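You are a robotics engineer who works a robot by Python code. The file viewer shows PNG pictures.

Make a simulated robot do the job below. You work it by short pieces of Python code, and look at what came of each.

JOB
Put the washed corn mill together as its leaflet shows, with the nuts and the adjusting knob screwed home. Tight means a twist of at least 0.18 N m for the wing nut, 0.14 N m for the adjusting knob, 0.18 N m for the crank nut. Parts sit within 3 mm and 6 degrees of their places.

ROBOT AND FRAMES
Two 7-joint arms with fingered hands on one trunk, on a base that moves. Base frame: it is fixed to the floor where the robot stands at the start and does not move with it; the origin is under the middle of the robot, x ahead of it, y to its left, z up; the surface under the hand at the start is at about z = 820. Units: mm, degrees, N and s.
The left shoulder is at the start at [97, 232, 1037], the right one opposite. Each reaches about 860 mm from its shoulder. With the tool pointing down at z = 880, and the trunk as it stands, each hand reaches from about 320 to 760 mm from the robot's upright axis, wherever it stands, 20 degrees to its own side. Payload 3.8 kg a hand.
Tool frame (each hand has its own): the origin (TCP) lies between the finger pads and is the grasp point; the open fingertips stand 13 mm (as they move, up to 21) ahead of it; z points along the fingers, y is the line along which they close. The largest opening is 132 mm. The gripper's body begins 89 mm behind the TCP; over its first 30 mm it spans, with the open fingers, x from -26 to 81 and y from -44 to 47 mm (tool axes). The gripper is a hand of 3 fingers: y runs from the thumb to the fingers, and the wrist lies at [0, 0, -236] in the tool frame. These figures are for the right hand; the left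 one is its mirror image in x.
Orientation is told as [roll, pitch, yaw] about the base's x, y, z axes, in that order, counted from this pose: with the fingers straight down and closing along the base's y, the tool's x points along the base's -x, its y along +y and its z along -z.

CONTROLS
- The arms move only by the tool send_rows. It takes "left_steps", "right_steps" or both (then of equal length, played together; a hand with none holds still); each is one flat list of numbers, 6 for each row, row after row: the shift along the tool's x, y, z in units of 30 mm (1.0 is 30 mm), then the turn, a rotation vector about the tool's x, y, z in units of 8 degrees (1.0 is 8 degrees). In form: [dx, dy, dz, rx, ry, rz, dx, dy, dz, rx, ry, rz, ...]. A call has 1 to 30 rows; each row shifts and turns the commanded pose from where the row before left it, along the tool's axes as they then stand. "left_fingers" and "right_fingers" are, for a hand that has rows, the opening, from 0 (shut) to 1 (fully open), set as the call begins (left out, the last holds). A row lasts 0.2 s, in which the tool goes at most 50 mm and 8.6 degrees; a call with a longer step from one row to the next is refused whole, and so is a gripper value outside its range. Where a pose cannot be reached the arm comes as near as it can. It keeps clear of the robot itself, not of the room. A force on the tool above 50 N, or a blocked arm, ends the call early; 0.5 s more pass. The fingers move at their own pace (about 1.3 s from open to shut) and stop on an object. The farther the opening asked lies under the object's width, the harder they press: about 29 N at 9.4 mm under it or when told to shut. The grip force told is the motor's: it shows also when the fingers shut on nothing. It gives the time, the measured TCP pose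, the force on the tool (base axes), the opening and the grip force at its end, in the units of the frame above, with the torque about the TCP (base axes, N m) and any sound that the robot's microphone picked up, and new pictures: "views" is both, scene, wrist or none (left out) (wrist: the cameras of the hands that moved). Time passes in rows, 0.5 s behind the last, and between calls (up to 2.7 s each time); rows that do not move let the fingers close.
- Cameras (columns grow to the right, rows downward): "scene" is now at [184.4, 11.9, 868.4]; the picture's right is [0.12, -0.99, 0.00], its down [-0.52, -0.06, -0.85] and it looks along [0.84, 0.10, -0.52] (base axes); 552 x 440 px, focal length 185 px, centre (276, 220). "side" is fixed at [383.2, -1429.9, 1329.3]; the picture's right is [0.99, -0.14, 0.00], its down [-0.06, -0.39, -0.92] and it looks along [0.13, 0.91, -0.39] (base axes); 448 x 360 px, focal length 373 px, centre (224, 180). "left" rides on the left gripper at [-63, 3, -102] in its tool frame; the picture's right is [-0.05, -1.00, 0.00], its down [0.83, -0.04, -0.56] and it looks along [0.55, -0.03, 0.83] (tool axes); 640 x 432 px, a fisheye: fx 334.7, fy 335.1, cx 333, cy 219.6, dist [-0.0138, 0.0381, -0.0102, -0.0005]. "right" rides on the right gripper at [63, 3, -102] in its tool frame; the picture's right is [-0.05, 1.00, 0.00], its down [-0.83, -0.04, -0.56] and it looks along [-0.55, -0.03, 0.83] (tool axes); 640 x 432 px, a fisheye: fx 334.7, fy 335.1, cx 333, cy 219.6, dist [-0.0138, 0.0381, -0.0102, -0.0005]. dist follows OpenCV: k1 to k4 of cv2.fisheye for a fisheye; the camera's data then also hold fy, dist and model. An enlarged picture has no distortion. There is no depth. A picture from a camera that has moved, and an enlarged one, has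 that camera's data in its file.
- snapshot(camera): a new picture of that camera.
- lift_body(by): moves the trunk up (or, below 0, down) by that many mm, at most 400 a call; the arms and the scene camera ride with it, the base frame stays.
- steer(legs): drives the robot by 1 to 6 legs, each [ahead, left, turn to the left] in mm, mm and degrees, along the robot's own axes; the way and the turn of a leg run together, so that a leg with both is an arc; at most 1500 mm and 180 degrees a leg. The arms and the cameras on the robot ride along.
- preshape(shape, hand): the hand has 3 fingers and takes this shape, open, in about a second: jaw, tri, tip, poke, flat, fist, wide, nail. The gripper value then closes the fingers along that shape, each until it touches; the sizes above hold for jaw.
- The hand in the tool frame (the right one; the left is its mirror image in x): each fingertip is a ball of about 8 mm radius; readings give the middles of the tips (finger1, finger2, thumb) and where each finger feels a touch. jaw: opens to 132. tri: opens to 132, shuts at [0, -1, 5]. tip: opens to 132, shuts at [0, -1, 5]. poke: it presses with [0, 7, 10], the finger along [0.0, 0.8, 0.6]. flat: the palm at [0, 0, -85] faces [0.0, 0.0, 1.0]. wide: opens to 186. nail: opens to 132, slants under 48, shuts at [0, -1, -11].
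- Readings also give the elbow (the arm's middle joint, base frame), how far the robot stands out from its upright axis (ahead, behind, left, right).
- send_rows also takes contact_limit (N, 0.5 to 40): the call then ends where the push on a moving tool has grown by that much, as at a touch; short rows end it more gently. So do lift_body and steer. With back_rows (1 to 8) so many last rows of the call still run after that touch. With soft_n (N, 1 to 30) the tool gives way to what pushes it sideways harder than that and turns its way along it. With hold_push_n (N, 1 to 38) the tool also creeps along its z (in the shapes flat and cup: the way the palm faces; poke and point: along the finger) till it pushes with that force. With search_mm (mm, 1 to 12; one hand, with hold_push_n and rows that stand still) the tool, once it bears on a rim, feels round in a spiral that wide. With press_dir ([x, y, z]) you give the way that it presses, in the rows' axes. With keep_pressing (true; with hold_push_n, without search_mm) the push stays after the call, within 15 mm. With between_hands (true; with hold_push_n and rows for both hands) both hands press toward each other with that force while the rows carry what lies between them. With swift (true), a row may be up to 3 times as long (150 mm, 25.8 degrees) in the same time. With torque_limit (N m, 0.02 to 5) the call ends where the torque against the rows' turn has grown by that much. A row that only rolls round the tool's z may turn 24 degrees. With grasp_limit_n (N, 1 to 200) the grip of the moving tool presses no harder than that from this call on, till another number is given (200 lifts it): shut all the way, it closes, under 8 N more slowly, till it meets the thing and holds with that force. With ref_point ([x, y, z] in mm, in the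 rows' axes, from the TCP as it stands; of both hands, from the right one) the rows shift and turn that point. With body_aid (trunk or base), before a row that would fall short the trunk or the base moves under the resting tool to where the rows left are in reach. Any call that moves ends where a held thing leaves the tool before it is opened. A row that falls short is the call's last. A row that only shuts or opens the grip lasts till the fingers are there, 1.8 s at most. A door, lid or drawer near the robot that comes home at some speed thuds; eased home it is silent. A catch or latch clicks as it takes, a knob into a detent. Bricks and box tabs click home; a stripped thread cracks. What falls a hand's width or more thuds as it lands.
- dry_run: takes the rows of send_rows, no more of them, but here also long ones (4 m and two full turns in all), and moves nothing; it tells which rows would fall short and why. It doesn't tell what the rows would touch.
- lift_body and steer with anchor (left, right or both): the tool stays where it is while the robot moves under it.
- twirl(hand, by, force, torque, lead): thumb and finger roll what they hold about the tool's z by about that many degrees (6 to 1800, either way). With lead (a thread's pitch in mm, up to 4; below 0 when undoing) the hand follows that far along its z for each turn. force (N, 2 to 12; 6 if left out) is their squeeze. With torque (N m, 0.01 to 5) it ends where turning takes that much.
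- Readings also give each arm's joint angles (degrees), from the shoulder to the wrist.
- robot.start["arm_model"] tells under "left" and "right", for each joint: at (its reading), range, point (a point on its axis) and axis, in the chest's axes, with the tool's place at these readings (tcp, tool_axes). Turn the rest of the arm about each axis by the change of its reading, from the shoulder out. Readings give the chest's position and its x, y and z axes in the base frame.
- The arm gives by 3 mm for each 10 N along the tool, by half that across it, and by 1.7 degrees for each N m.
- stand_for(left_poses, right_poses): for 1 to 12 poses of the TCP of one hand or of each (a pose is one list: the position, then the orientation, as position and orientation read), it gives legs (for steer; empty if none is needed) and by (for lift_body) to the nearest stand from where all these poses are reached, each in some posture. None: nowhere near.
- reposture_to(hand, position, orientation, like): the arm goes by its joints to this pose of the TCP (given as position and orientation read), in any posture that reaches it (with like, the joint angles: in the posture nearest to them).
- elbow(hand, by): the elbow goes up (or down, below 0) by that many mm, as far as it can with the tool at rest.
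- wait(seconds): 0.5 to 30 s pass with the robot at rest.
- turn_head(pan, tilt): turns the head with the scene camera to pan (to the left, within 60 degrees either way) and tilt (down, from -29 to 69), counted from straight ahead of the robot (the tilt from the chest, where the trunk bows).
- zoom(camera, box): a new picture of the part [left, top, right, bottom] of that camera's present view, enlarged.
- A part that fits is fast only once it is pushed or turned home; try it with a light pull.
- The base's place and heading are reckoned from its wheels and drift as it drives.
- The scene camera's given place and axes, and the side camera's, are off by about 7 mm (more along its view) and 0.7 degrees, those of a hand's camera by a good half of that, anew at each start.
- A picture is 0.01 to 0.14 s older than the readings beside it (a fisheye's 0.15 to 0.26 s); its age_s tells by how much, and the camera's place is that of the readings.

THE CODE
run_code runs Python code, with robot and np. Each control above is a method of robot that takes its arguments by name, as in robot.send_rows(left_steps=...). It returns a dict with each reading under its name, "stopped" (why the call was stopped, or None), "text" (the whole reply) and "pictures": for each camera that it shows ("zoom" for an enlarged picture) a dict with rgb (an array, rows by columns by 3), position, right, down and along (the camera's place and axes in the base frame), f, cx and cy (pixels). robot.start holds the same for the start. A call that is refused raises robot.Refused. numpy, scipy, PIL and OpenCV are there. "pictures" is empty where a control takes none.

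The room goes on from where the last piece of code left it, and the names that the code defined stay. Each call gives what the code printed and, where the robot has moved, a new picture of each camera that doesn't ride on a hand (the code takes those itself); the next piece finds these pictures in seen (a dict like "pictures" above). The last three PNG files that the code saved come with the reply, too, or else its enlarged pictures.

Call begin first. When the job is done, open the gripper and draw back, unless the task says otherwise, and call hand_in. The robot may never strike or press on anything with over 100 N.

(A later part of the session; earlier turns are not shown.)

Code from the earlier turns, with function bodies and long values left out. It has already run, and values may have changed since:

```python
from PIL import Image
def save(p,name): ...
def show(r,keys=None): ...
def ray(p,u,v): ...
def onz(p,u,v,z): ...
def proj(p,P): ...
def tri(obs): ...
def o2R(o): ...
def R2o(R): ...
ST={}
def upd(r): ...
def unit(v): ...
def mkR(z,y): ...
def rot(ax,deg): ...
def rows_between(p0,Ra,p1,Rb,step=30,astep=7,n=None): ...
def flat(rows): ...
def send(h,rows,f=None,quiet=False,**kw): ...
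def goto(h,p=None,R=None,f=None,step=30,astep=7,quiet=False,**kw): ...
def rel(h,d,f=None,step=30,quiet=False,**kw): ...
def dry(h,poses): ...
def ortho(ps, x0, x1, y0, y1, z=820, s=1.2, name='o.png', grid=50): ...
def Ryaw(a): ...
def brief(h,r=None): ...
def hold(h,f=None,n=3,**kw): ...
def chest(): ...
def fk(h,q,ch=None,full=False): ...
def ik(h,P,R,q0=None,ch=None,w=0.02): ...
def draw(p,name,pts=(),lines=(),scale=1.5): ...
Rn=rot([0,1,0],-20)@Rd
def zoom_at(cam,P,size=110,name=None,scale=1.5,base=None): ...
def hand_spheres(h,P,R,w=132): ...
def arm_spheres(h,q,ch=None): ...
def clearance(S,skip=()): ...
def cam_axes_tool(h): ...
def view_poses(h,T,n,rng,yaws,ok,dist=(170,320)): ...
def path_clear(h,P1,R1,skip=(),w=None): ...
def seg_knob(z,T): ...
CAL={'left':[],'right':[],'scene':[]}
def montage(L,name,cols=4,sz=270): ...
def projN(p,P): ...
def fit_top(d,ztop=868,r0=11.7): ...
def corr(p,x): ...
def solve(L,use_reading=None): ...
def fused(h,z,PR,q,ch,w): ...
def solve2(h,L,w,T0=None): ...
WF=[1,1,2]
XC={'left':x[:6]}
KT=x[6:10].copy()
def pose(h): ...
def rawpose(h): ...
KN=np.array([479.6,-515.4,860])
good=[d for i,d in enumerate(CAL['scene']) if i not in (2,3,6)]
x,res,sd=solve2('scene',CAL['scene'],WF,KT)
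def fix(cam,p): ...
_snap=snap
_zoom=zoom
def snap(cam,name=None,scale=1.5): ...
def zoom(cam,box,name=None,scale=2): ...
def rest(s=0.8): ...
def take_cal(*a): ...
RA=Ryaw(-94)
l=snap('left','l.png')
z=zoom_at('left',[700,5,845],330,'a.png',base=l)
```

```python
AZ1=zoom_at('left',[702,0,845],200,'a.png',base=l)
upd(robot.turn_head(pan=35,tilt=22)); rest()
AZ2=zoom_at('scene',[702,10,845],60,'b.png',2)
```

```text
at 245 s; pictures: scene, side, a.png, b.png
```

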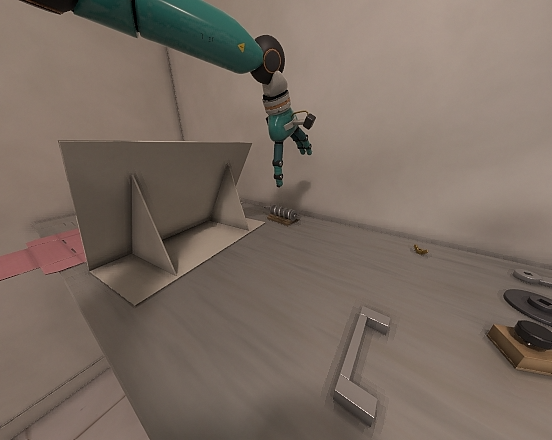

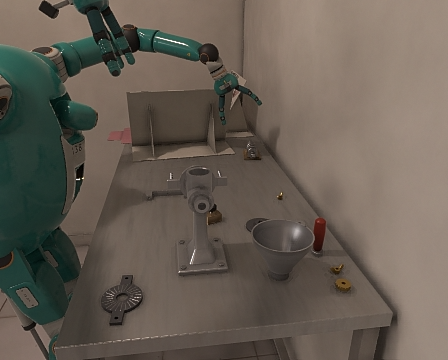

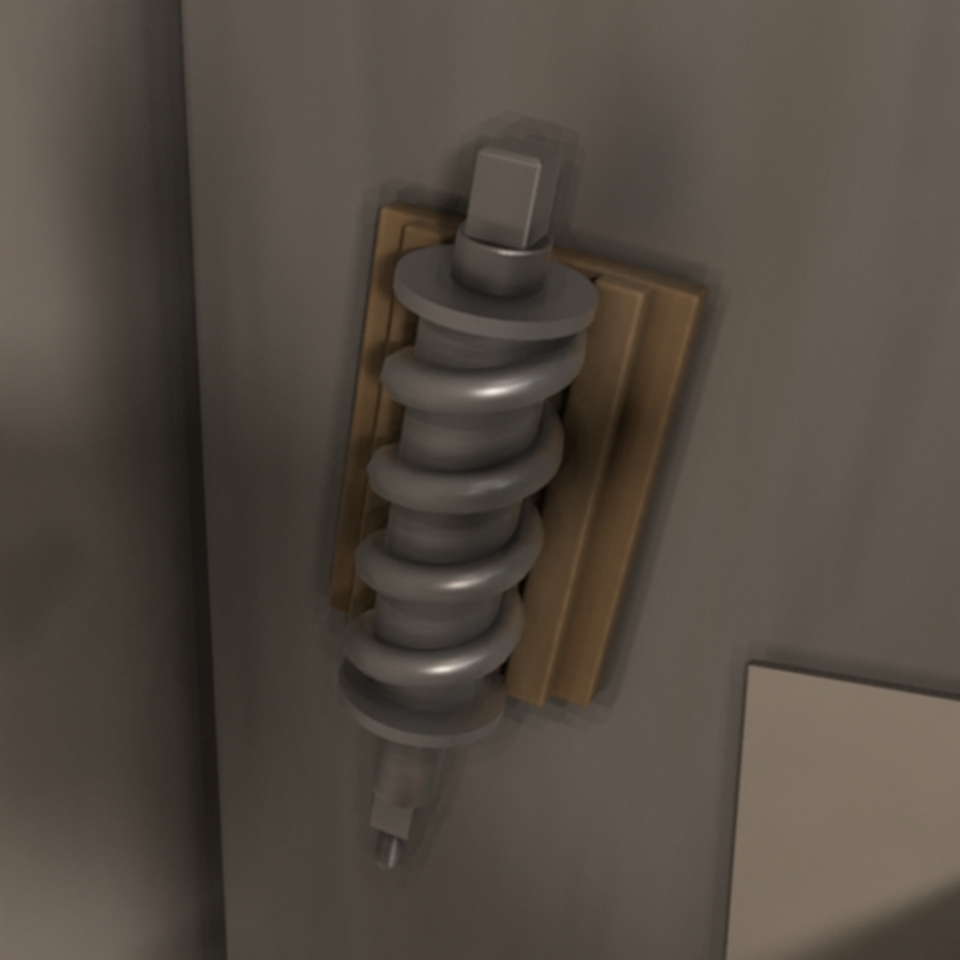

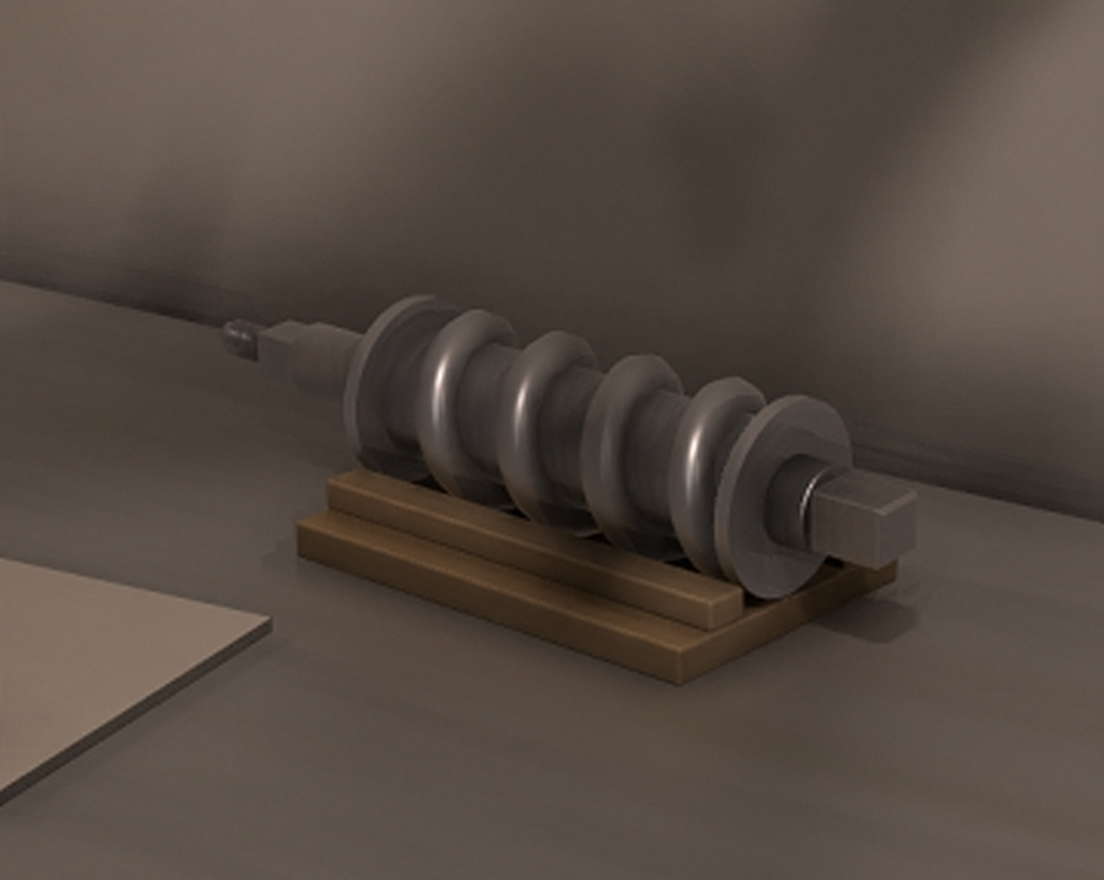

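```python
def px(u,v,s): return ((u+.5)/s-.5,(v+.5)/s-.5)
def T2(A,sa,B,sb,L):
    out={}
    for n,(a,b) in L.items():
        X,e=tri([(A,*px(*a,sa)),(B,*px(*b,sb))]); out[n]=X; print(n,X,e)
    return out
A=T2(AZ1,1.5,AZ2,2,dict(sq_near=((541,160),(878,512)),sq_far=((481,149),(916,494)),cr1=((703,293),(681,651)),cr2=((588,705),(297,527)),rail=((646,292),(710,602)),ssq=((409,838),(258,335)),disc=((497,285),(790,497)),leafc=((749,664),(271,619))))
for n,uv in dict(tip=(387,862),d1l=(394,278),d1r=(600,296),d2l=(339,683),d2r=(505,705),f1=(382,378),f2=(367,470),f3=(355,560),f4=(343,642),n1=(585,350),n2=(564,440),n3=(543,535),n4=(523,620),c1=(401,440),c2=(541,420)).items(): print(n,onz(AZ1,*px(*uv,1.5),843))
```

```text
sq_near [686.01 -73.06 852.8 ] [0.87, 0.87]
sq_far [697.83 -74.08 852.87] [0.45, 0.45]
cr1 [660.71 -46.49 827.6 ] [0.53, 0.53]
cr2 [673.72  53.4  825.94] [0.31, 0.31]
rail [669.78 -47.12 834.41] [0.59, 0.59]
ssq [706.42  88.51 851.59] [0.21, 0.21]
disc [695.15 -48.64 847.67] [0.2, 0.2]
leafc [639.99  33.77 822.1 ] [0.31, 0.31]
tip [716.44 106.07 843.  ]
d1l [719.73 -45.26 843.  ]
d1r [676.13 -48.36 843.  ]
d2l [731.29  55.71 843.  ]
d2r [687.88  47.96 843.  ]
f1 [721.82 -23.75 843.  ]
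f2 [724.9   -2.03 843.  ]
f3 [727.48  20.95 843.  ]
f4 [730.33  43.76 843.  ]
n1 [677.93 -37.53 843.  ]
n2 [680.3  -18.44 843.  ]
n3 [682.77   3.44 843.  ]
n4 [685.45  24.83 843.  ]
c1 [716.82 -10.79 843.  ]
c2 [685.57 -21.65 843.  ]
at 245 s; pictures: none, as the robot has not moved
```

```python
ad=unit([19,161.5,0]); A0=np.array([692,-73.5,846.7])
GA=A0+ad*47; print(GA)
RA=Ryaw(-96.7)
c0=np.array(robot.start['chest position']); cR0=np.array(robot.start['chest axes']).T
for by in (-250,-290,-330):
  for t in (0,6,12):
    R=rot(ad,-t)@RA; ch=(c0+[0,by,0],cR0)
    q,er=ik('left',GA+[0,0,4],R,ch=ch); print(by,t,q.round(),round(er,1),fk('left',q,ch,True)[2][3].round(),clearance(arm_spheres('left',q,ch)),clearance(hand_spheres('left',GA+[0,0,4],R,60),skip=('auger','table')))
```

```text
[697.49 -26.82 846.7 ]
-250 0 [ 124.   46.  -87.   40.  -78.   91. -165.] 0.0 [ 410.   56. 1076.] (-58.0, 'leaf') (14.1, 'leaf')
-250 6 [ 123.   53.  -86.   55.  -81.   84. -158.] 0.0 [ 398.   94. 1081.] (-58.0, 'leaf') (-6.0, 'leaf')
-250 12 [ 122.   58.  -85.   66.  -84.   78. -152.] 0.0 [ 386.  122. 1084.] (-58.0, 'leaf') (-18.7, 'leaf')
-290 0 [ 123.   49.  -86.   40.  -79.   91. -169.] 0.0 [ 405.   36. 1075.] (-58.0, 'leaf') (14.1, 'leaf')
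-290 6 [ 122.   56.  -84.   54.  -81.   85. -162.] 0.0 [ 390.   74. 1079.] (-58.0, 'leaf') (-6.0, 'leaf')
-290 12 [ 121.   62.  -84.   65.  -84.   78. -156.] 0.0 [ 376.  102. 1082.] (-58.0, 'leaf') (-18.7, 'leaf')
-330 0 [ 117.   52.  -72.   40.  -90.   95. -172.] 2.3 [ 400.   17. 1058.] (-58.0, 'leaf') (14.1, 'leaf')
-330 6 [ 120.   59.  -83.   53.  -82.   85. -167.] 0.0 [ 383.   50. 1076.] (-58.0, 'leaf') (-6.0, 'leaf')
-330 12 [ 119.   65.  -82.   64.  -84.   78. -161.] 0.0 [ 367.   78. 1078.] (-58.0, 'leaf') (-18.7, 'leaf')
at 245 s; pictures: none, as the robot has not moved
```

```python
def chest_at(bx,by,hd,lift):
    t=lift/150; p=np.array([48.4-61.3*t,0,1026.1+152.3*t]); Rz=rot([0,0,1],hd)
    return np.array([bx,by,0])+Rz@p, Rz@rot([0,1,0],30.9-22*t)
for (bx,by,hd) in [(-10,-150,0),(-10,-150,20),(-10,-200,25),(-10,-200,35),(-10,-100,15)]:
  for lift in (0,60):
    for t in (0,8):
        R=rot(ad,-t)@RA; ch=chest_at(bx,by,hd,lift)
        q,er=ik('right',GA+[0,0,4],R,q0=[110,45,-80,50,90,-90,100],ch=ch); print((bx,by,hd),lift,t,q.round(),round(er,1),fk('right',q,ch,True)[2][3].round(),clearance(arm_spheres('right',q,ch)),clearance(hand_spheres('right',GA+[0,0,4],R,60),skip=('auger','table')))
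S0=robot.start['pictures']['side']
Image.fromarray(np.asarray(S0['rgb']).astype('uint8')[40:300,0:200]).resize((800,1040),Image.LANCZOS).save('a.png')
for uv in [(112,130),(108,160),(95,195),(88,210)]:
    o,d=ray(S0,*uv); print(uv,o+d*(0-o[1])/d[1])
```

```text
(-10, -150, 0) 0 0 [131.   3. -83.  11.  99. -79.  43.] 51.4 [ 365. -221. 1058.] (76.0, 'leaf') (14.1, 'leaf')
(-10, -150, 0) 0 8 [131.   1. -83.  11.  94. -77.  44.] 36.1 [ 360. -213. 1057.] (62.6, 'leaf') (-11.5, 'leaf')
(-10, -150, 0) 60 0 [117.   0. -79.  11.  93. -71.  42.] 64.4 [ 342. -226. 1088.] (84.3, 'leaf') (14.1, 'leaf')
(-10, -150, 0) 60 8 [117.  -1. -85.  11.  94. -68.  44.] 49.2 [ 338. -219. 1086.] (72.2, 'leaf') (-11.5, 'leaf')
(-10, -150, 20) 0 0 [126.  24. -82.  13.  97. -94.  43.] 0.1 [ 442. -181. 1062.] (33.3, 'leaf') (14.1, 'leaf')
(-10, -150, 20) 0 8 [125.  37. -84.  44.  94. -87.  61.] 0.0 [ 468. -248. 1075.] (47.3, 'leaf') (-11.5, 'leaf')
(-10, -150, 20) 60 0 [112.  19. -83.  11.  98. -85.  42.] 13.7 [ 417. -186. 1092.] (43.4, 'leaf') (14.1, 'leaf')
(-10, -150, 20) 60 8 [112.  23. -81.  22.  91. -82.  50.] 0.0 [ 426. -203. 1094.] (36.0, 'leaf') (-11.5, 'leaf')
(-10, -200, 25) 0 0 [125.  24. -66.  11.  81. -95.  46.] 2.9 [ 445. -194. 1061.] (38.6, 'leaf') (14.1, 'leaf')
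(-10, -200, 25) 0 8 [125.  36. -85.  40.  94. -87.  63.] 0.0 [ 474. -253. 1074.] (48.5, 'leaf') (-11.5, 'leaf')
(-10, -200, 25) 60 0 [112.  21. -82.  11.  98. -84.  46.] 16.6 [ 424. -206. 1092.] (51.2, 'leaf') (14.1, 'leaf')
(-10, -200, 25) 60 8 [112.  19. -81.  11.  91. -82.  48.] 2.0 [ 418. -197. 1091.] (36.0, 'leaf') (-11.5, 'leaf')
(-10, -200, 35) 0 0 [123.  54. -86.  50. 102. -90.  64.] 0.0 [ 514. -263. 1081.] (54.1, 'leaf') (14.1, 'leaf')
(-10, -200, 35) 0 8 [122.  58. -85.  62.  94. -87.  73.] 0.0 [ 518. -283. 1083.] (56.1, 'leaf') (-11.5, 'leaf')
(-10, -200, 35) 60 0 [107.  42. -82.  35.  98. -86.  57.] 0.0 [ 484. -236. 1101.] (47.1, 'leaf') (14.1, 'leaf')
(-10, -200, 35) 60 8 [107.  48. -84.  51.  92. -81.  68.] 0.0 [ 494. -267. 1110.] (52.0, 'leaf') (-11.5, 'leaf')
(-10, -100, 15) 0 0 [126.  26. -83.  20.  99. -93.  43.] 0.0 [ 442. -180. 1065.] (33.1, 'leaf') (14.1, 'leaf')
(-10, -100, 15) 0 8 [126.  37. -84.  46.  94. -86.  59.] 0.0 [ 458. -239. 1076.] (44.9, 'leaf') (-11.5, 'leaf')
(-10, -100, 15) 60 0 [113.  18. -83.  11.  98. -85.  38.] 12.5 [ 409. -167. 1092.] (36.8, 'leaf') (14.1, 'leaf')
(-10, -100, 15) 60 8 [112.  24. -81.  27.  91. -82.  49.] 0.0 [ 423. -198. 1096.] (34.8, 'leaf') (-11.5, 'leaf')
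(112, 130) [156.21   0.   948.75]
(108, 160) [127.28   0.   828.8 ]
(95, 195) [ 58.73   0.   681.49]
(88, 210) [ 22.33   0.   615.74]
at 245 s; pictures: a.png
```

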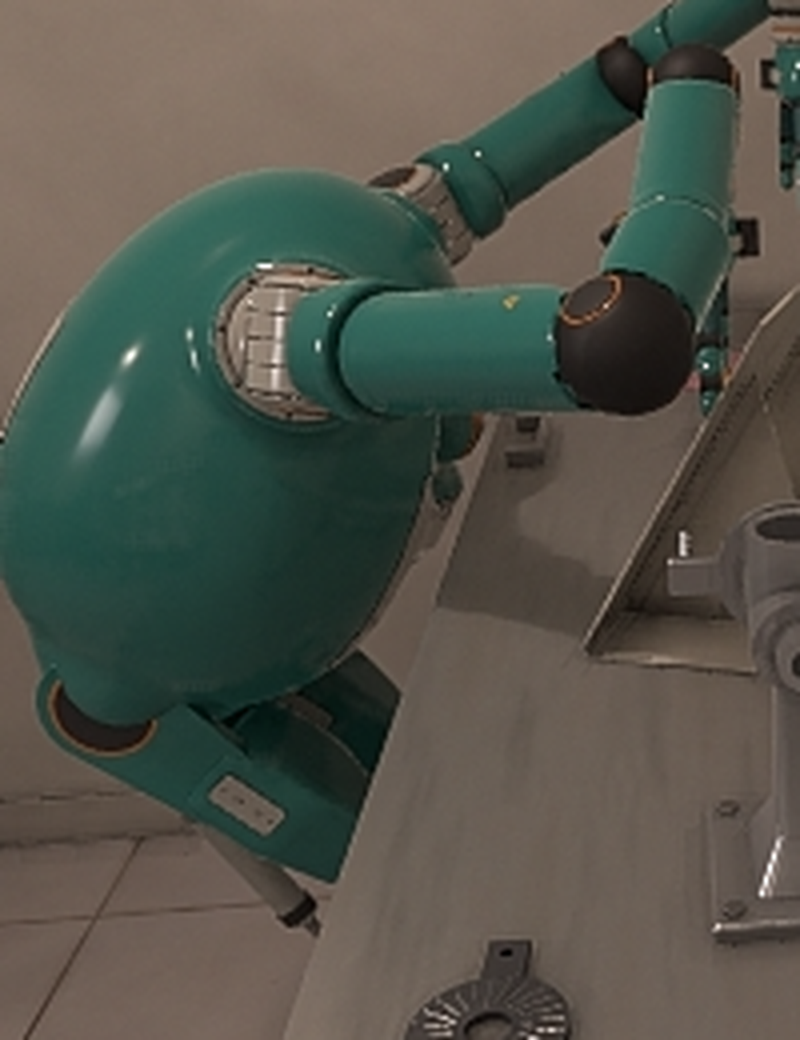

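```python
goto('left',[520,-110,1150],rot([0,1,0],-25)@Ryaw(-40),f=0.3,step=25)
goto('left',[330,-90,1290],rot([0,1,0],-25)@Ryaw(0),step=25)
goto('right',[330,-700,1270],Rn,f=0.45,step=25)
r=upd(robot.steer(legs=[[0,195,0],[0,0,35]])); print(r['robot x, y, heading'],r['stopped'],r['stands out'])
brief('left');brief('right')
upd(robot.turn_head(pan=-15,tilt=20))
```

```text
left: p=[ 521.1 -106.9 1149.4] o=[ 16.7 -19.  -43.1] F=[0.  0.5 0.2] T=[ 0.    0.03 -0.02] w=37.2 g=0.1 q=[117  79 -92  99 -82  74 -86]
left: p=[ 330.4  -89.4 1291.4] o=[ -0.1 -25.1   0.1] F=[-0.3 -0.7  0.3] T=[ 0.   -0.06  0.02] w=39.7 g=0.0 q=[140  98 -82 116 -65 101 -40]
right: p=[ 329.3 -698.2 1271.7] o=[ -0.1 -20.1   0.3] F=[-0.7  0.  -0.2] T=[-0.01 -0.02 -0.02] w=94.0 g=0.1 q=[ 141   97  -86  116  117 -101  -39]
[-20.1, -201.3, 35.1] None [376.0, 280.0, 585.0, 584.0]
left: p=[  88.3  252.  1291.2] o=[ -0.2 -24.9  35.2] F=[-0.6 -0.9 -0.6] T=[ 0.01  0.02 -0.03] w=39.7 g=0.1 q=[140  98 -82 116 -65 101 -40]
right: p=[ 438.9 -245.8 1270. ] o=[ -0.1 -20.1  35.5] F=[-0.6 -0.5  0.9] T=[ 0.03 -0.01  0.02] w=59.3 g=0.1 q=[ 141   97  -86  116  117 -101  -39]
at 256 s; pictures: scene, side
```

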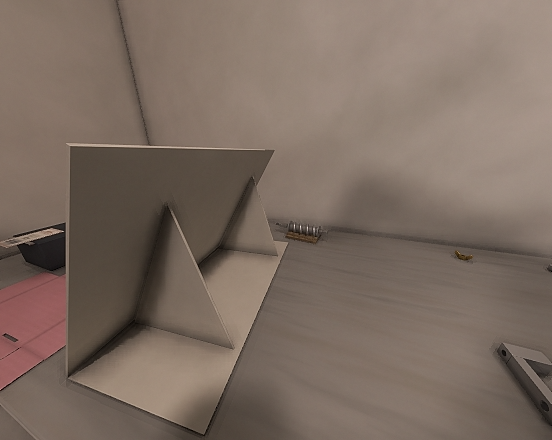

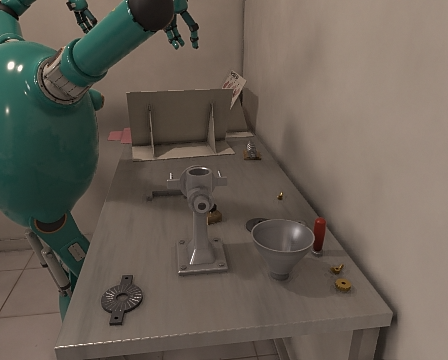

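```python
r=upd(robot.lift_body(by=-105,contact_limit=10)); print(r['stopped'],r['chest position'],r['trunk travel left (down, up)']); brief('left');brief('right')
RA4=rot(ad,-4)@RA
dry('right',[([560,-200,1100],rot([0,1,0],-10)@Ryaw(-40)),([660,-90,1000],rot([0,1,0],-15)@RA),(GA+[0,0,80],RA4),(GA+[0,0,4],RA4)])
dry('right',[([560,-200,1100],rot([0,1,0],-10)@Ryaw(-40)),([660,-90,1000],rot([0,1,0],-15)@RA),(GA+[0,0,80],RA),(GA+[0,0,4],RA)])
```

```text
None [16.1, -174.6, 1075.3] [-373.0, 108.0]
left: p=[  89.9  251.4 1186.1] o=[  0.  -24.6  35.2] F=[0.7 0.9 0.4] T=[ 0.02  0.03 -0.03] w=39.7 g=0.1 q=[138 102 -48 120 -60 115 -30]
right: p=[ 438.9 -245.8 1165.7] o=[ -0.2 -19.9  35.5] F=[-0.6  0.3 -0.5] T=[ 0.01  0.02 -0.01] w=59.3 g=0.2 q=[ 136  102  -48  122  122 -115  -29]
every row is in reach
right fingertips at the last pose, as now bent (base frame): [[737.0, -19.0, 849.0], [734.0, -43.0, 849.0], [660.0, -22.0, 844.0]]
every row is in reach
right fingertips at the last pose, as now bent (base frame): [[737.0, -19.0, 846.0], [734.0, -43.0, 846.0], [659.0, -22.0, 847.0]]
at 263 s; pictures: scene, side
```

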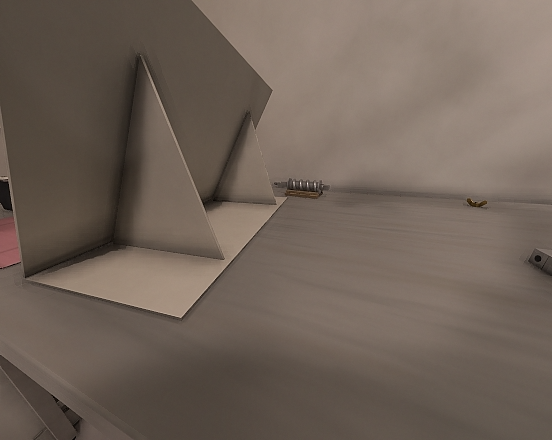

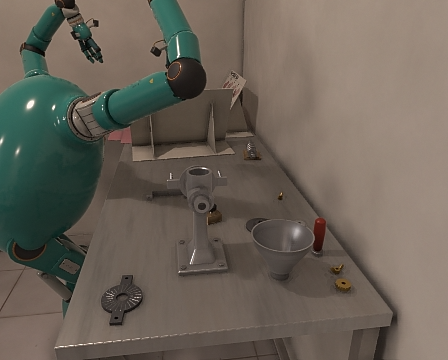

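```python
goto('right',[560,-200,1100],rot([0,1,0],-10)@Ryaw(-40),step=20); print(ST['right_elbow'])
goto('right',[680,-100,960],rot([0,1,0],-8)@RA,step=20); print(ST['right_elbow'])
goto('right',GA+[0,-25,70],RA,step=10); print(ST['right_elbow'])
rest(); rp=snap('right','r.png')
AZ1=zoom_at('right',A0+ad*80,330,'a.png',base=rp)
AZ2=zoom_at('scene',[702,10,845],70,'b.png',2)
```

```text
right: p=[ 560.6 -200.9 1100. ] o=[  6.7  -7.5 -40.7] F=[0.4 0.3 0.2] T=[ 0.02 -0.01  0.04] w=59.3 g=0.0 q=[ 125   90  -60  102  105 -114   30]
[469.5, -462.4, 1190.6]
right: p=[679.5 -98.7 957.6] o=[  8.    0.8 -96.3] F=[ 0.4  0.  -0.1] T=[ 0.   -0.02  0.03] w=59.3 g=0.0 q=[117  71 -75  75  93 -95  73]
[506.3, -359.0, 1148.9]
right: p=[696.9 -51.4 917.5] o=[  0.    0.2 -96.8] F=[0.  0.2 0.5] T=[-0.02  0.    0.01] w=59.3 g=0.2 q=[115  56 -75  50  95 -96  62]
[506.6, -277.7, 1120.0]
at 271 s; pictures: scene, side, r.png, a.png, b.png
```

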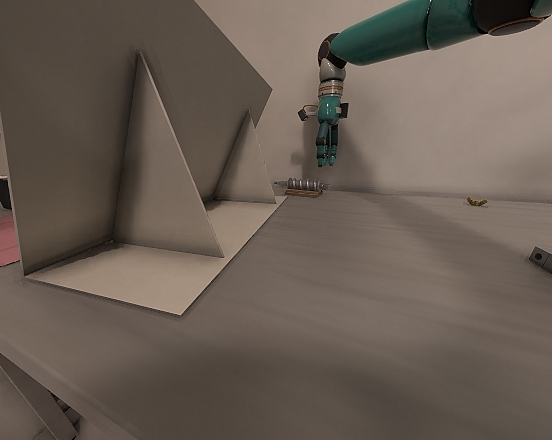

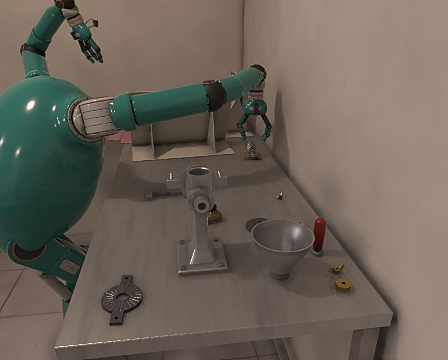

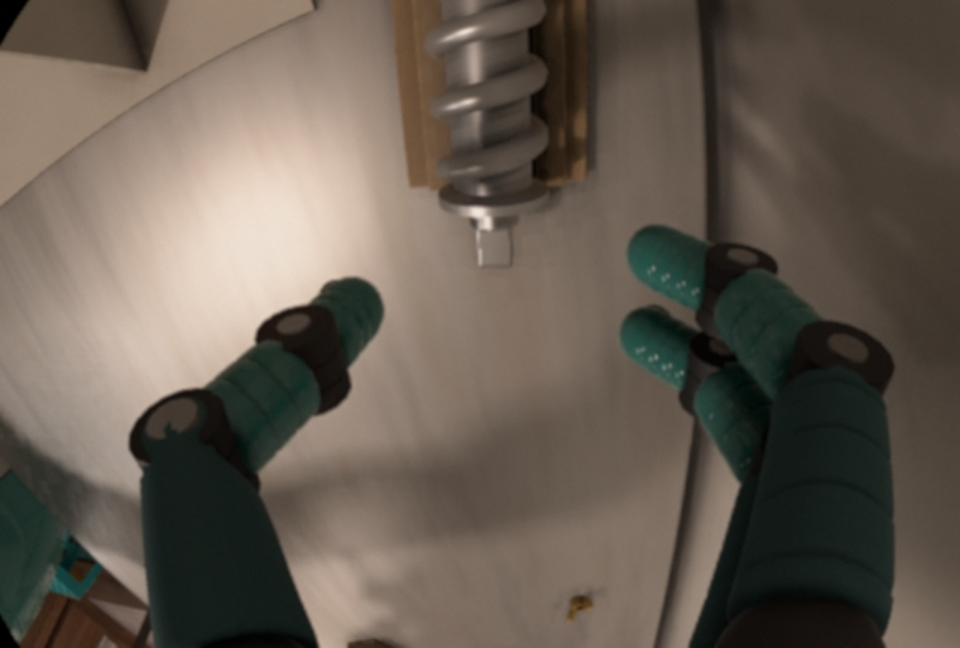

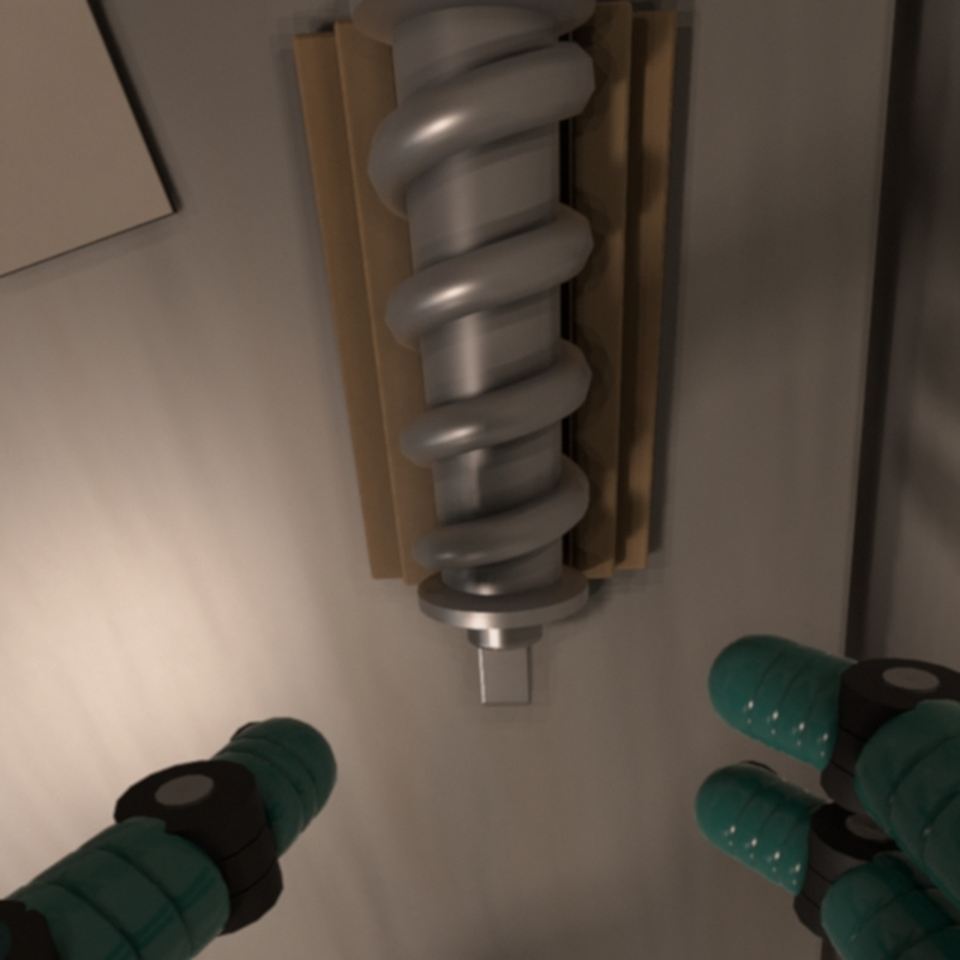

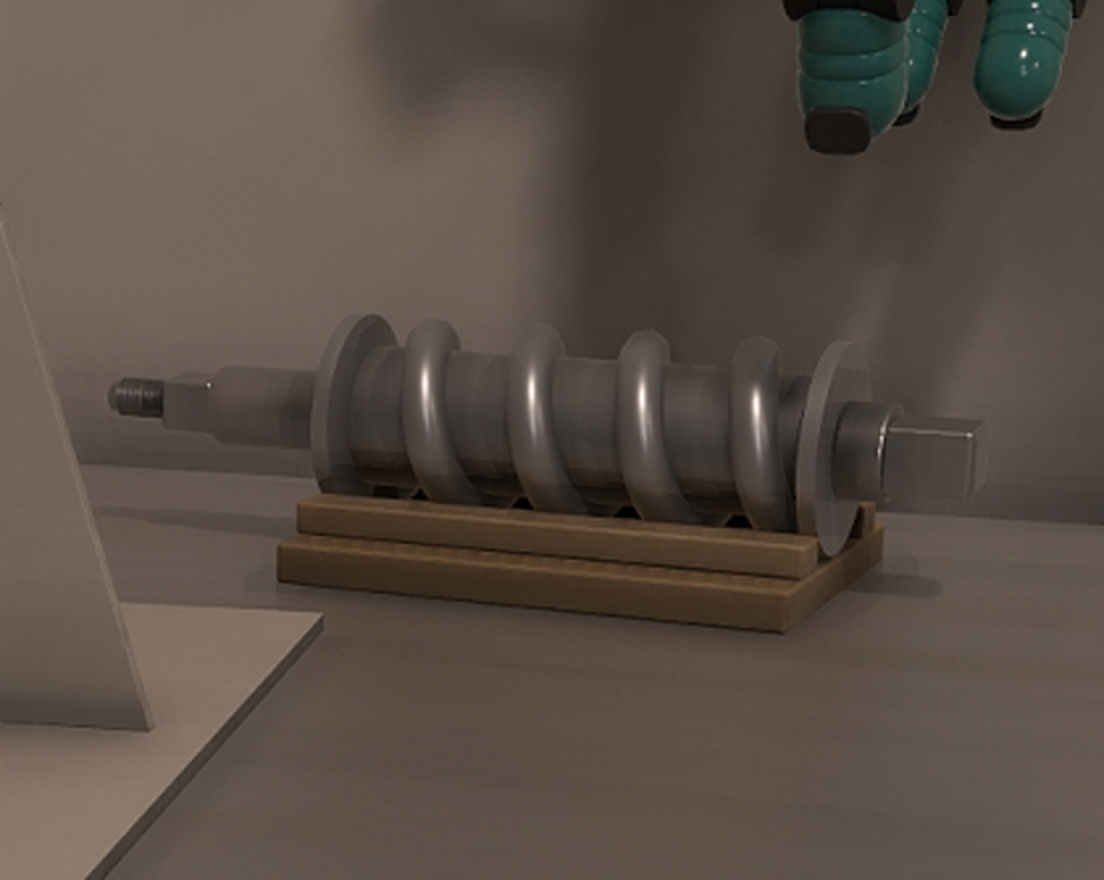

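```python
A=T2(AZ1,1.5,AZ2,2,dict(sq_near=((482,703),(973,432)),sq_far=((529,702),(990,419)),cr1=((372,577),(786,595)),cr2=((294,39),(278,546)),leafc=((175,211),(322,615))))
pts={}
for n,uv in dict(d1l=(418,597),d1r=(589,592),n1=(413,548),n2=(400,440),n3=(386,314),n4=(368,165),f1=(589,495),f2=(592,377),f3=(594,242),f4=(595,80),c1=(408,215),c2=(560,200),c3=(434,490),c4=(562,447)).items(): pts[n]=onz(AZ1,*px(*uv,1.5),846.7); print(n,pts[n])
Aend=(A['sq_near']+A['sq_far'])/2; Aend[2]=846.7
ad=unit((A['cr2']-A['cr1'])*[1,1,0]); print(Aend,ad,np.degrees(np.arctan2(ad[0],ad[1])))
an=np.array([ad[1],-ad[0],0])
for n,P in pts.items(): print(n,round((P-Aend)@ad,1),round((P-Aend)@an,1))
# profile from the head camera, in the vertical plane through the axis
def onplane(p,u,v,P0,n):
    o,d=ray(p,u,v); return o+d*((np.array(P0)-o)@n)/(d@n)
for n,uv in dict(tip=(110,396),thr=(163,398),thrtop=(140,379),thrbot=(140,416),shaft=(216,405),shtop=(260,368),shbot=(260,446),d2top=(366,314),d1top=(848,341),rnd=(893,452),end=(981,458)).items():
    P=onplane(AZ2,*px(*uv,2),Aend,an); print(n,round((P-Aend)@ad,1),round(P[2],1))
```

```text
sq_near [685.75 -69.09 853.4 ] [0.59, 0.59]
sq_far [697.11 -70.72 853.93] [0.82, 0.82]
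cr1 [661.44 -41.82 827.26] [0.43, 0.43]
cr2 [673.82  56.32 827.23] [0.17, 0.17]
leafc [640.57  37.17 822.46] [0.18, 0.18]
d1l [675.31 -42.4  846.7 ]
d1r [714.63 -47.83 846.7 ]
n1 [676.83 -31.31 846.7 ]
n2 [679.43  -9.37 846.7 ]
n3 [682.24  12.49 846.7 ]
n4 [684.79  34.36 846.7 ]
f1 [716.99 -26.69 846.7 ]
f2 [720.05  -4.62 846.7 ]
f3 [722.76  16.9  846.7 ]
f4 [725.26  38.61 846.7 ]
c1 [690.04  26.42 846.7 ]
c2 [717.41  23.94 846.7 ]
c3 [684.21 -20.12 846.7 ]
c4 [712.48 -16.3  846.7 ]
[691.43 -69.91 846.7 ] [ 0.13  0.99 -0.  ] 7.189267453867507
d1l 25.3 -19.4
d1r 24.8 20.3
n1 36.5 -19.3
n2 58.6 -19.5
n3 80.6 -19.4
n4 102.6 -19.6
f1 46.1 19.9
f2 68.4 20.2
f3 90.0 20.2
f4 111.9 20.0
c1 95.4 -13.4
c2 96.4 14.0
c3 48.5 -13.4
c4 55.8 14.2
tip 177.1 847.5
thr 164.7 847.9
thrtop 170.0 851.4
thrbot 170.1 843.8
shaft 152.6 847.3
shtop 142.8 855.3
shbot 142.7 839.7
d2top 119.9 867.2
d1top 24.6 867.5
rnd 14.8 848.1
end -1.1 848.2
at 271 s; pictures: none, as the robot has not moved
```

```python
RA=Ryaw(-97.1)
GA=Aend+ad*46.5+an*0.3; GA[2]=850.5
goto('right',GA+[0,0,45],RA,f=0.42,step=10)
r=goto('right',GA,RA,step=3,contact_limit=4)
print(pose('right')[0]-GA)
hold('right',f=0,n=6,grasp_limit_n=200); print(ST['right_fingertips'])
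snap('right','r.png')
zoom_at('scene',[702,10,845],70,'b.png',2);
```

```text
right: p=[698.8 -26.  894.5] o=[  0.2  -0.2 -97.2] F=[0.3 0.5 0.2] T=[ 0.01  0.03 -0.06] w=55.3 g=0.0 q=[115  50 -75  43  93 -94  61]
right: p=[697.  -21.6 849.5] o=[ -0.3   0.1 -97.1] F=[-1.1 -1.  -0.6] T=[ 0.01 -0.04  0.01] w=55.8 g=0.1 q=[110  48 -74  43  92 -90  62]
[-1.26  2.06 -0.62]
right: p=[697.2 -22.  848.9] o=[ -0.3   0.1 -97.1] F=[-1.   0.2  0.4] T=[-0.01 -0.01  0.04] w=35.1 g=28.7 q=[110  48 -74  43  92 -90  61] | right_touch: [[10.9, 20.1, 4.2], [-11.9, 21.0, 4.1], [-0.6, -19.1, 1.8]]
[[12.3, 24.9, 5.4], [-11.7, 24.6, 5.3], [-0.2, -24.4, 2.8]]
at 278 s; pictures: scene, side, r.png, b.png
```

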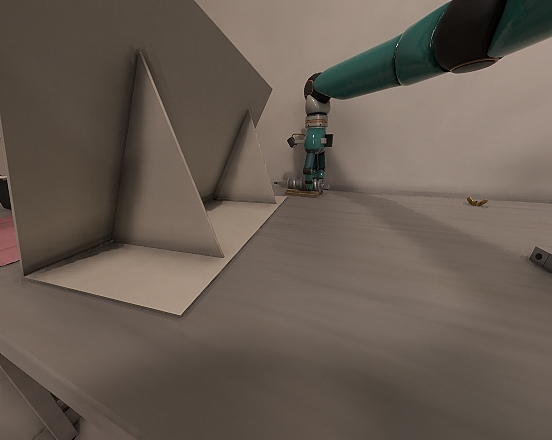

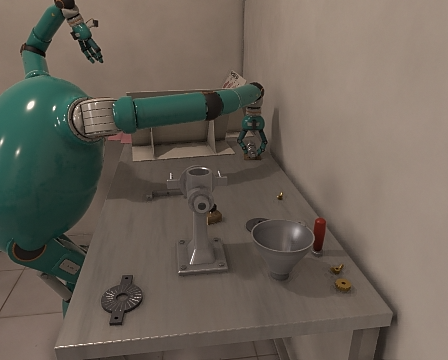

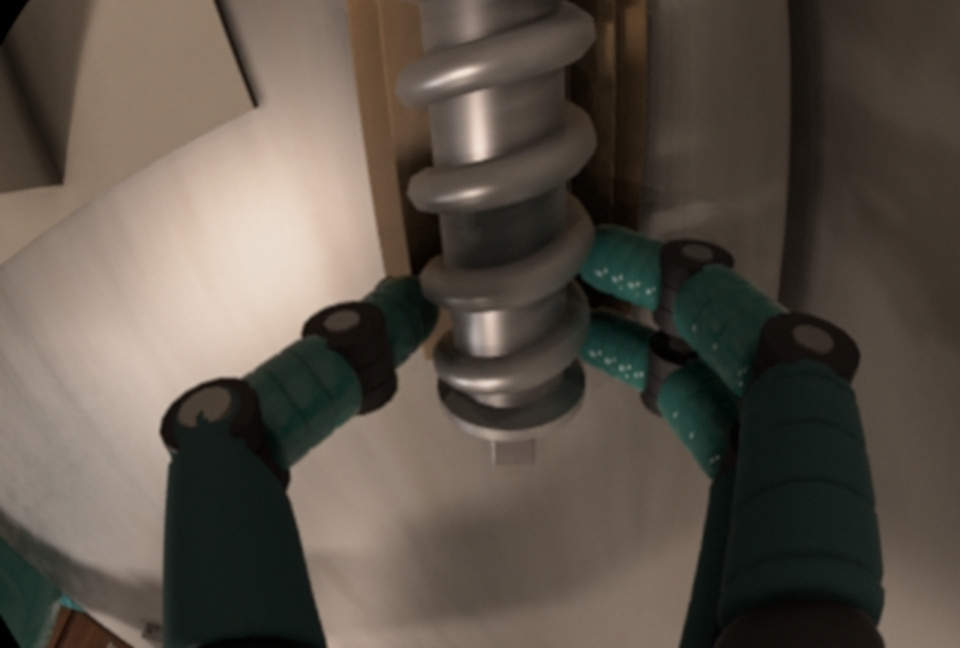

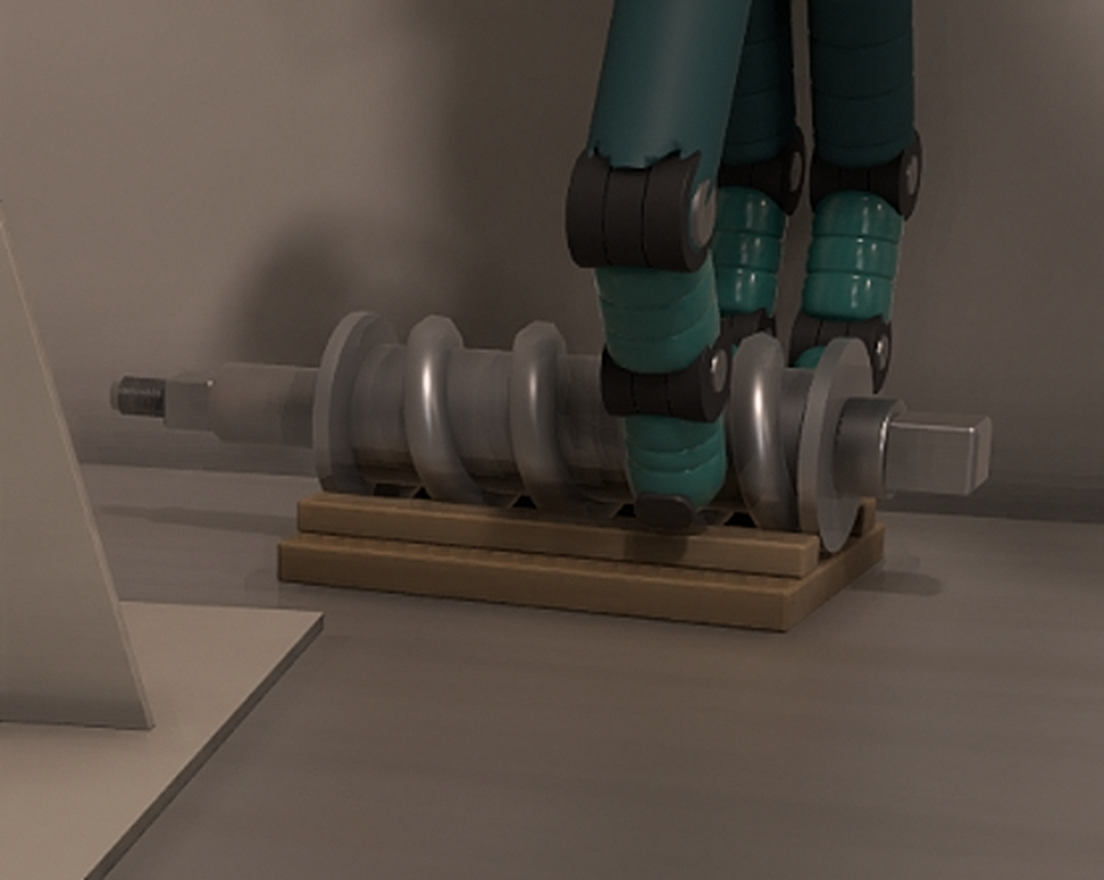

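```python
rel('right',[0,0,12],step=2)
hold('right',n=5)
zA=zoom_at('scene',[702,10,855],70,'a.png',2)
rest(4); hold('right',n=5)
zB=zoom_at('scene',[702,10,855],70,'b.png',2)
```

```text
right: p=[698.6 -22.3 862.3] o=[ -0.4  -0.4 -97.3] F=[-0.3  0.3 -6.5] T=[-0.14  0.06 -0.02] w=35.2 g=29.1 q=[112  48 -74  42  92 -92  61] | right_touch: [[12.4, 20.7, 5.1], [-10.8, 19.9, 4.2], [0.2, -19.0, 2.5]]
right: p=[697.4 -22.5 862.1] o=[ -0.4  -0.4 -97.3] F=[-0.9 -0.3 -6. ] T=[-0.16  0.03  0.02] w=35.2 g=29.1 q=[111  48 -74  42  92 -92  61] | right_touch: [[11.7, 21.2, 5.2], [-10.6, 20.0, 3.6], [-1.0, -19.0, 3.1]]
right: p=[697.3 -22.4 862.1] o=[ -0.4  -0.4 -97.2] F=[ 0.4 -0.2 -5.8] T=[-0.16  0.01  0.02] w=35.1 g=29.1 q=[111  48 -74  42  92 -92  61] | right_touch: [[11.5, 20.2, 4.7], [-10.4, 20.2, 3.9], [-0.1, -19.0, 3.4]]
at 287 s; pictures: scene, side, a.png, b.png
```

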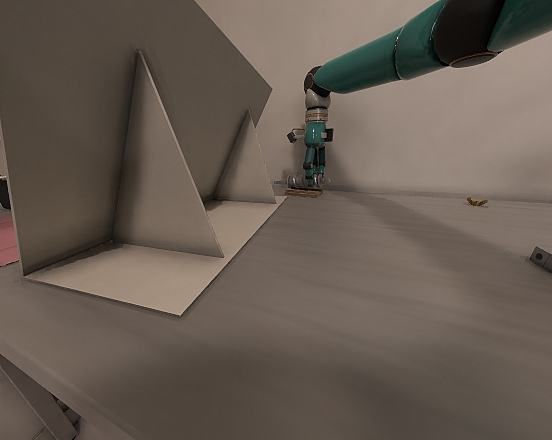

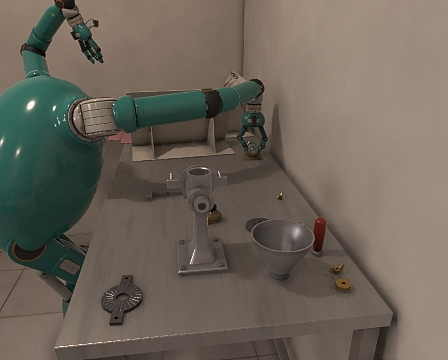

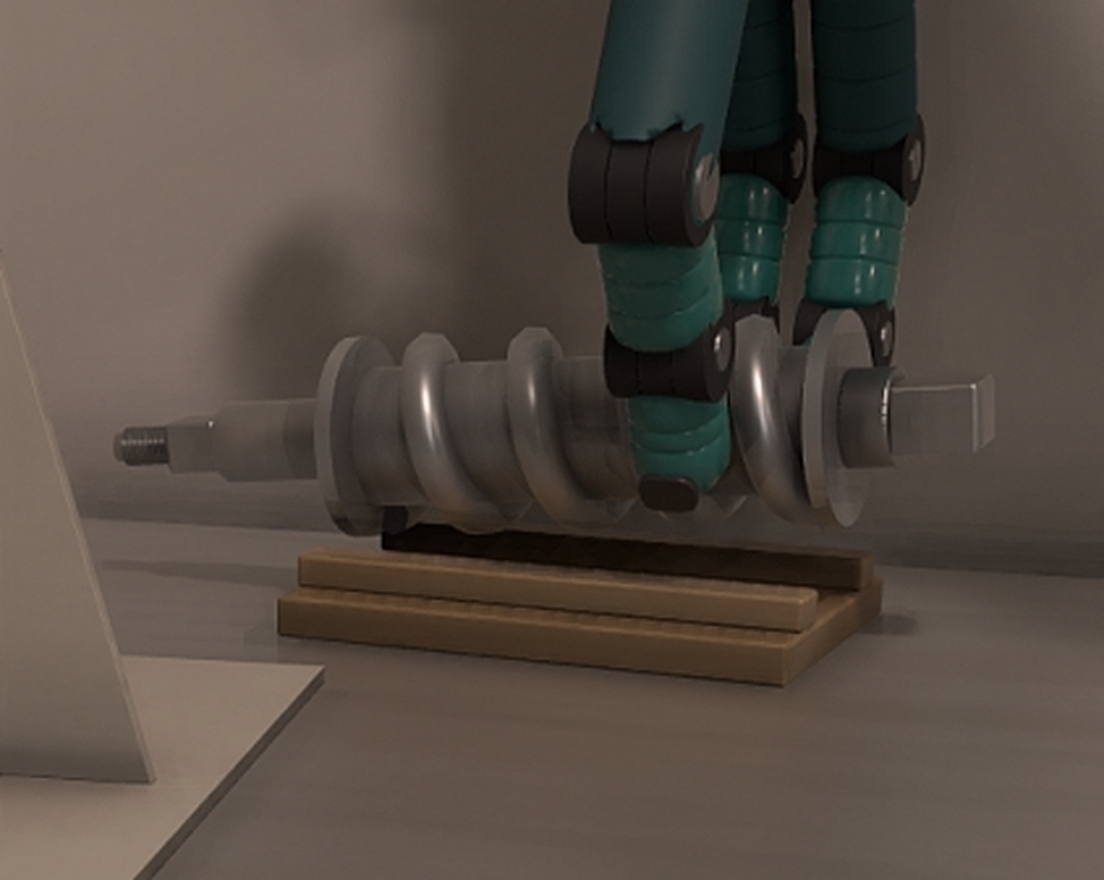

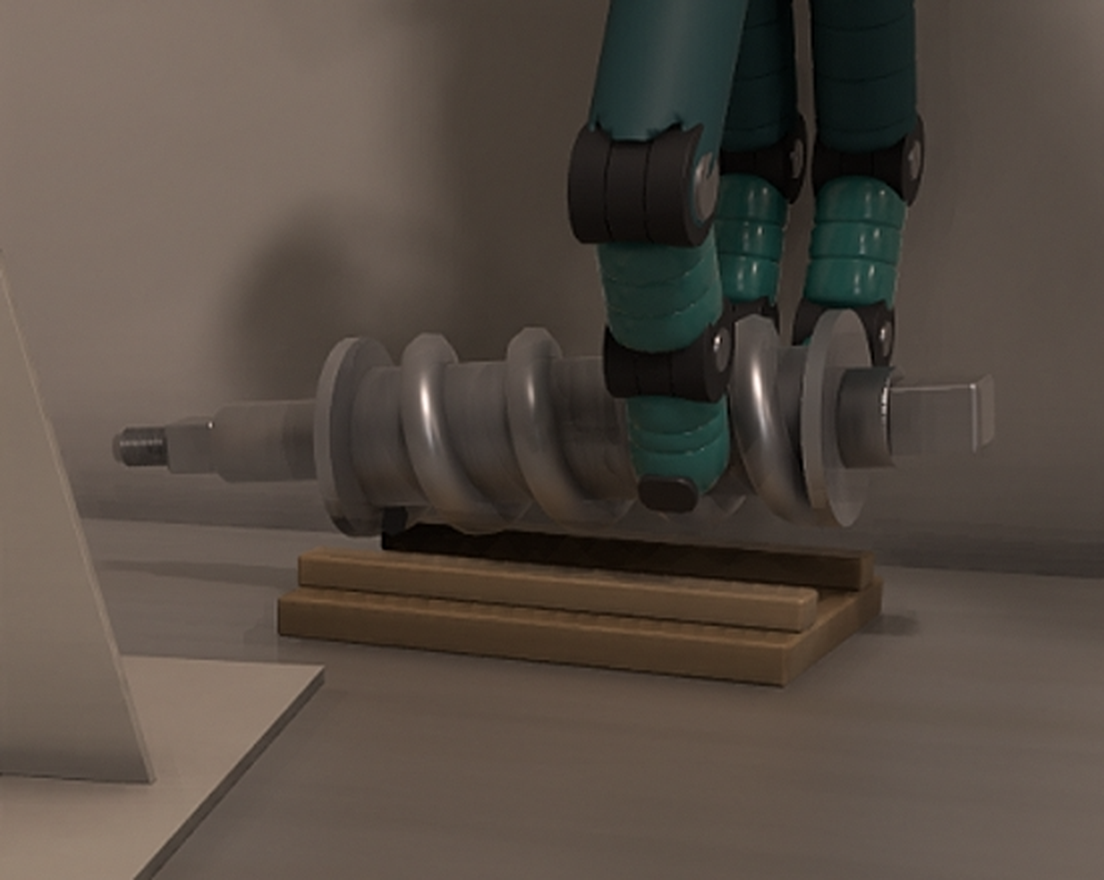

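```python
rel('right',[0,0,40],step=4)
goto('right',[660,-190,950],RA,step=8)
goto('right',[560,-260,1020],Ryaw(-40),step=8,astep=3); print(ST['right_elbow'])
r=upd(robot.lift_body(by=100)); brief('right'); print(r['trunk travel left (down, up)'])
snap('right','r.png');
```

```text
right: p=[699.4 -22.9 902.8] o=[ -0.4  -0.4 -97.3] F=[-0.6  0.1 -6.5] T=[-0.16  0.01 -0.02] w=35.1 g=29.2 q=[115  48 -73  40  92 -96  60] | right_touch: [[11.8, 20.4, 5.4], [-11.7, 19.9, 3.3], [-0.2, -18.3, 2.5]]
right: p=[ 660.4 -189.6  949.1] o=[  0.    0.2 -96.7] F=[ 0.1 -0.1 -5.6] T=[-0.18  0.   -0.01] w=35.1 g=29.5 q=[108  83 -69  83 100 -98  68] | right_touch: [[12.5, 19.8, 5.1], [-11.0, 18.8, 3.7], [-0.4, -18.3, 2.2]]
right: p=[ 558.2 -259.8 1018.3] o=[  0.    0.  -40.3] F=[ 1.1  0.1 -6.3] T=[-0.14 -0.13  0.01] w=34.0 g=29.7 q=[ 108  102  -59  107  110 -105   22] | right_touch: [[12.1, 19.7, 5.0], [-11.2, 19.5, 4.3], [-0.3, -19.3, 2.7]]
[441.5, -522.0, 1169.0]
right: p=[ 560.7 -258.9 1116.1] o=[ -0.1  -0.4 -40.3] F=[ 0.5  0.  -4.8] T=[-0.09 -0.13  0.01] w=34.0 g=29.0 q=[  78   83  -40   96  100 -112   20] | right_touch: [[11.5, 20.2, 4.4], [-11.1, 18.8, 4.4], [0.9, -19.2, 1.9]]
[-473.0, 8.0]
at 300 s; pictures: scene, side, r.png
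```

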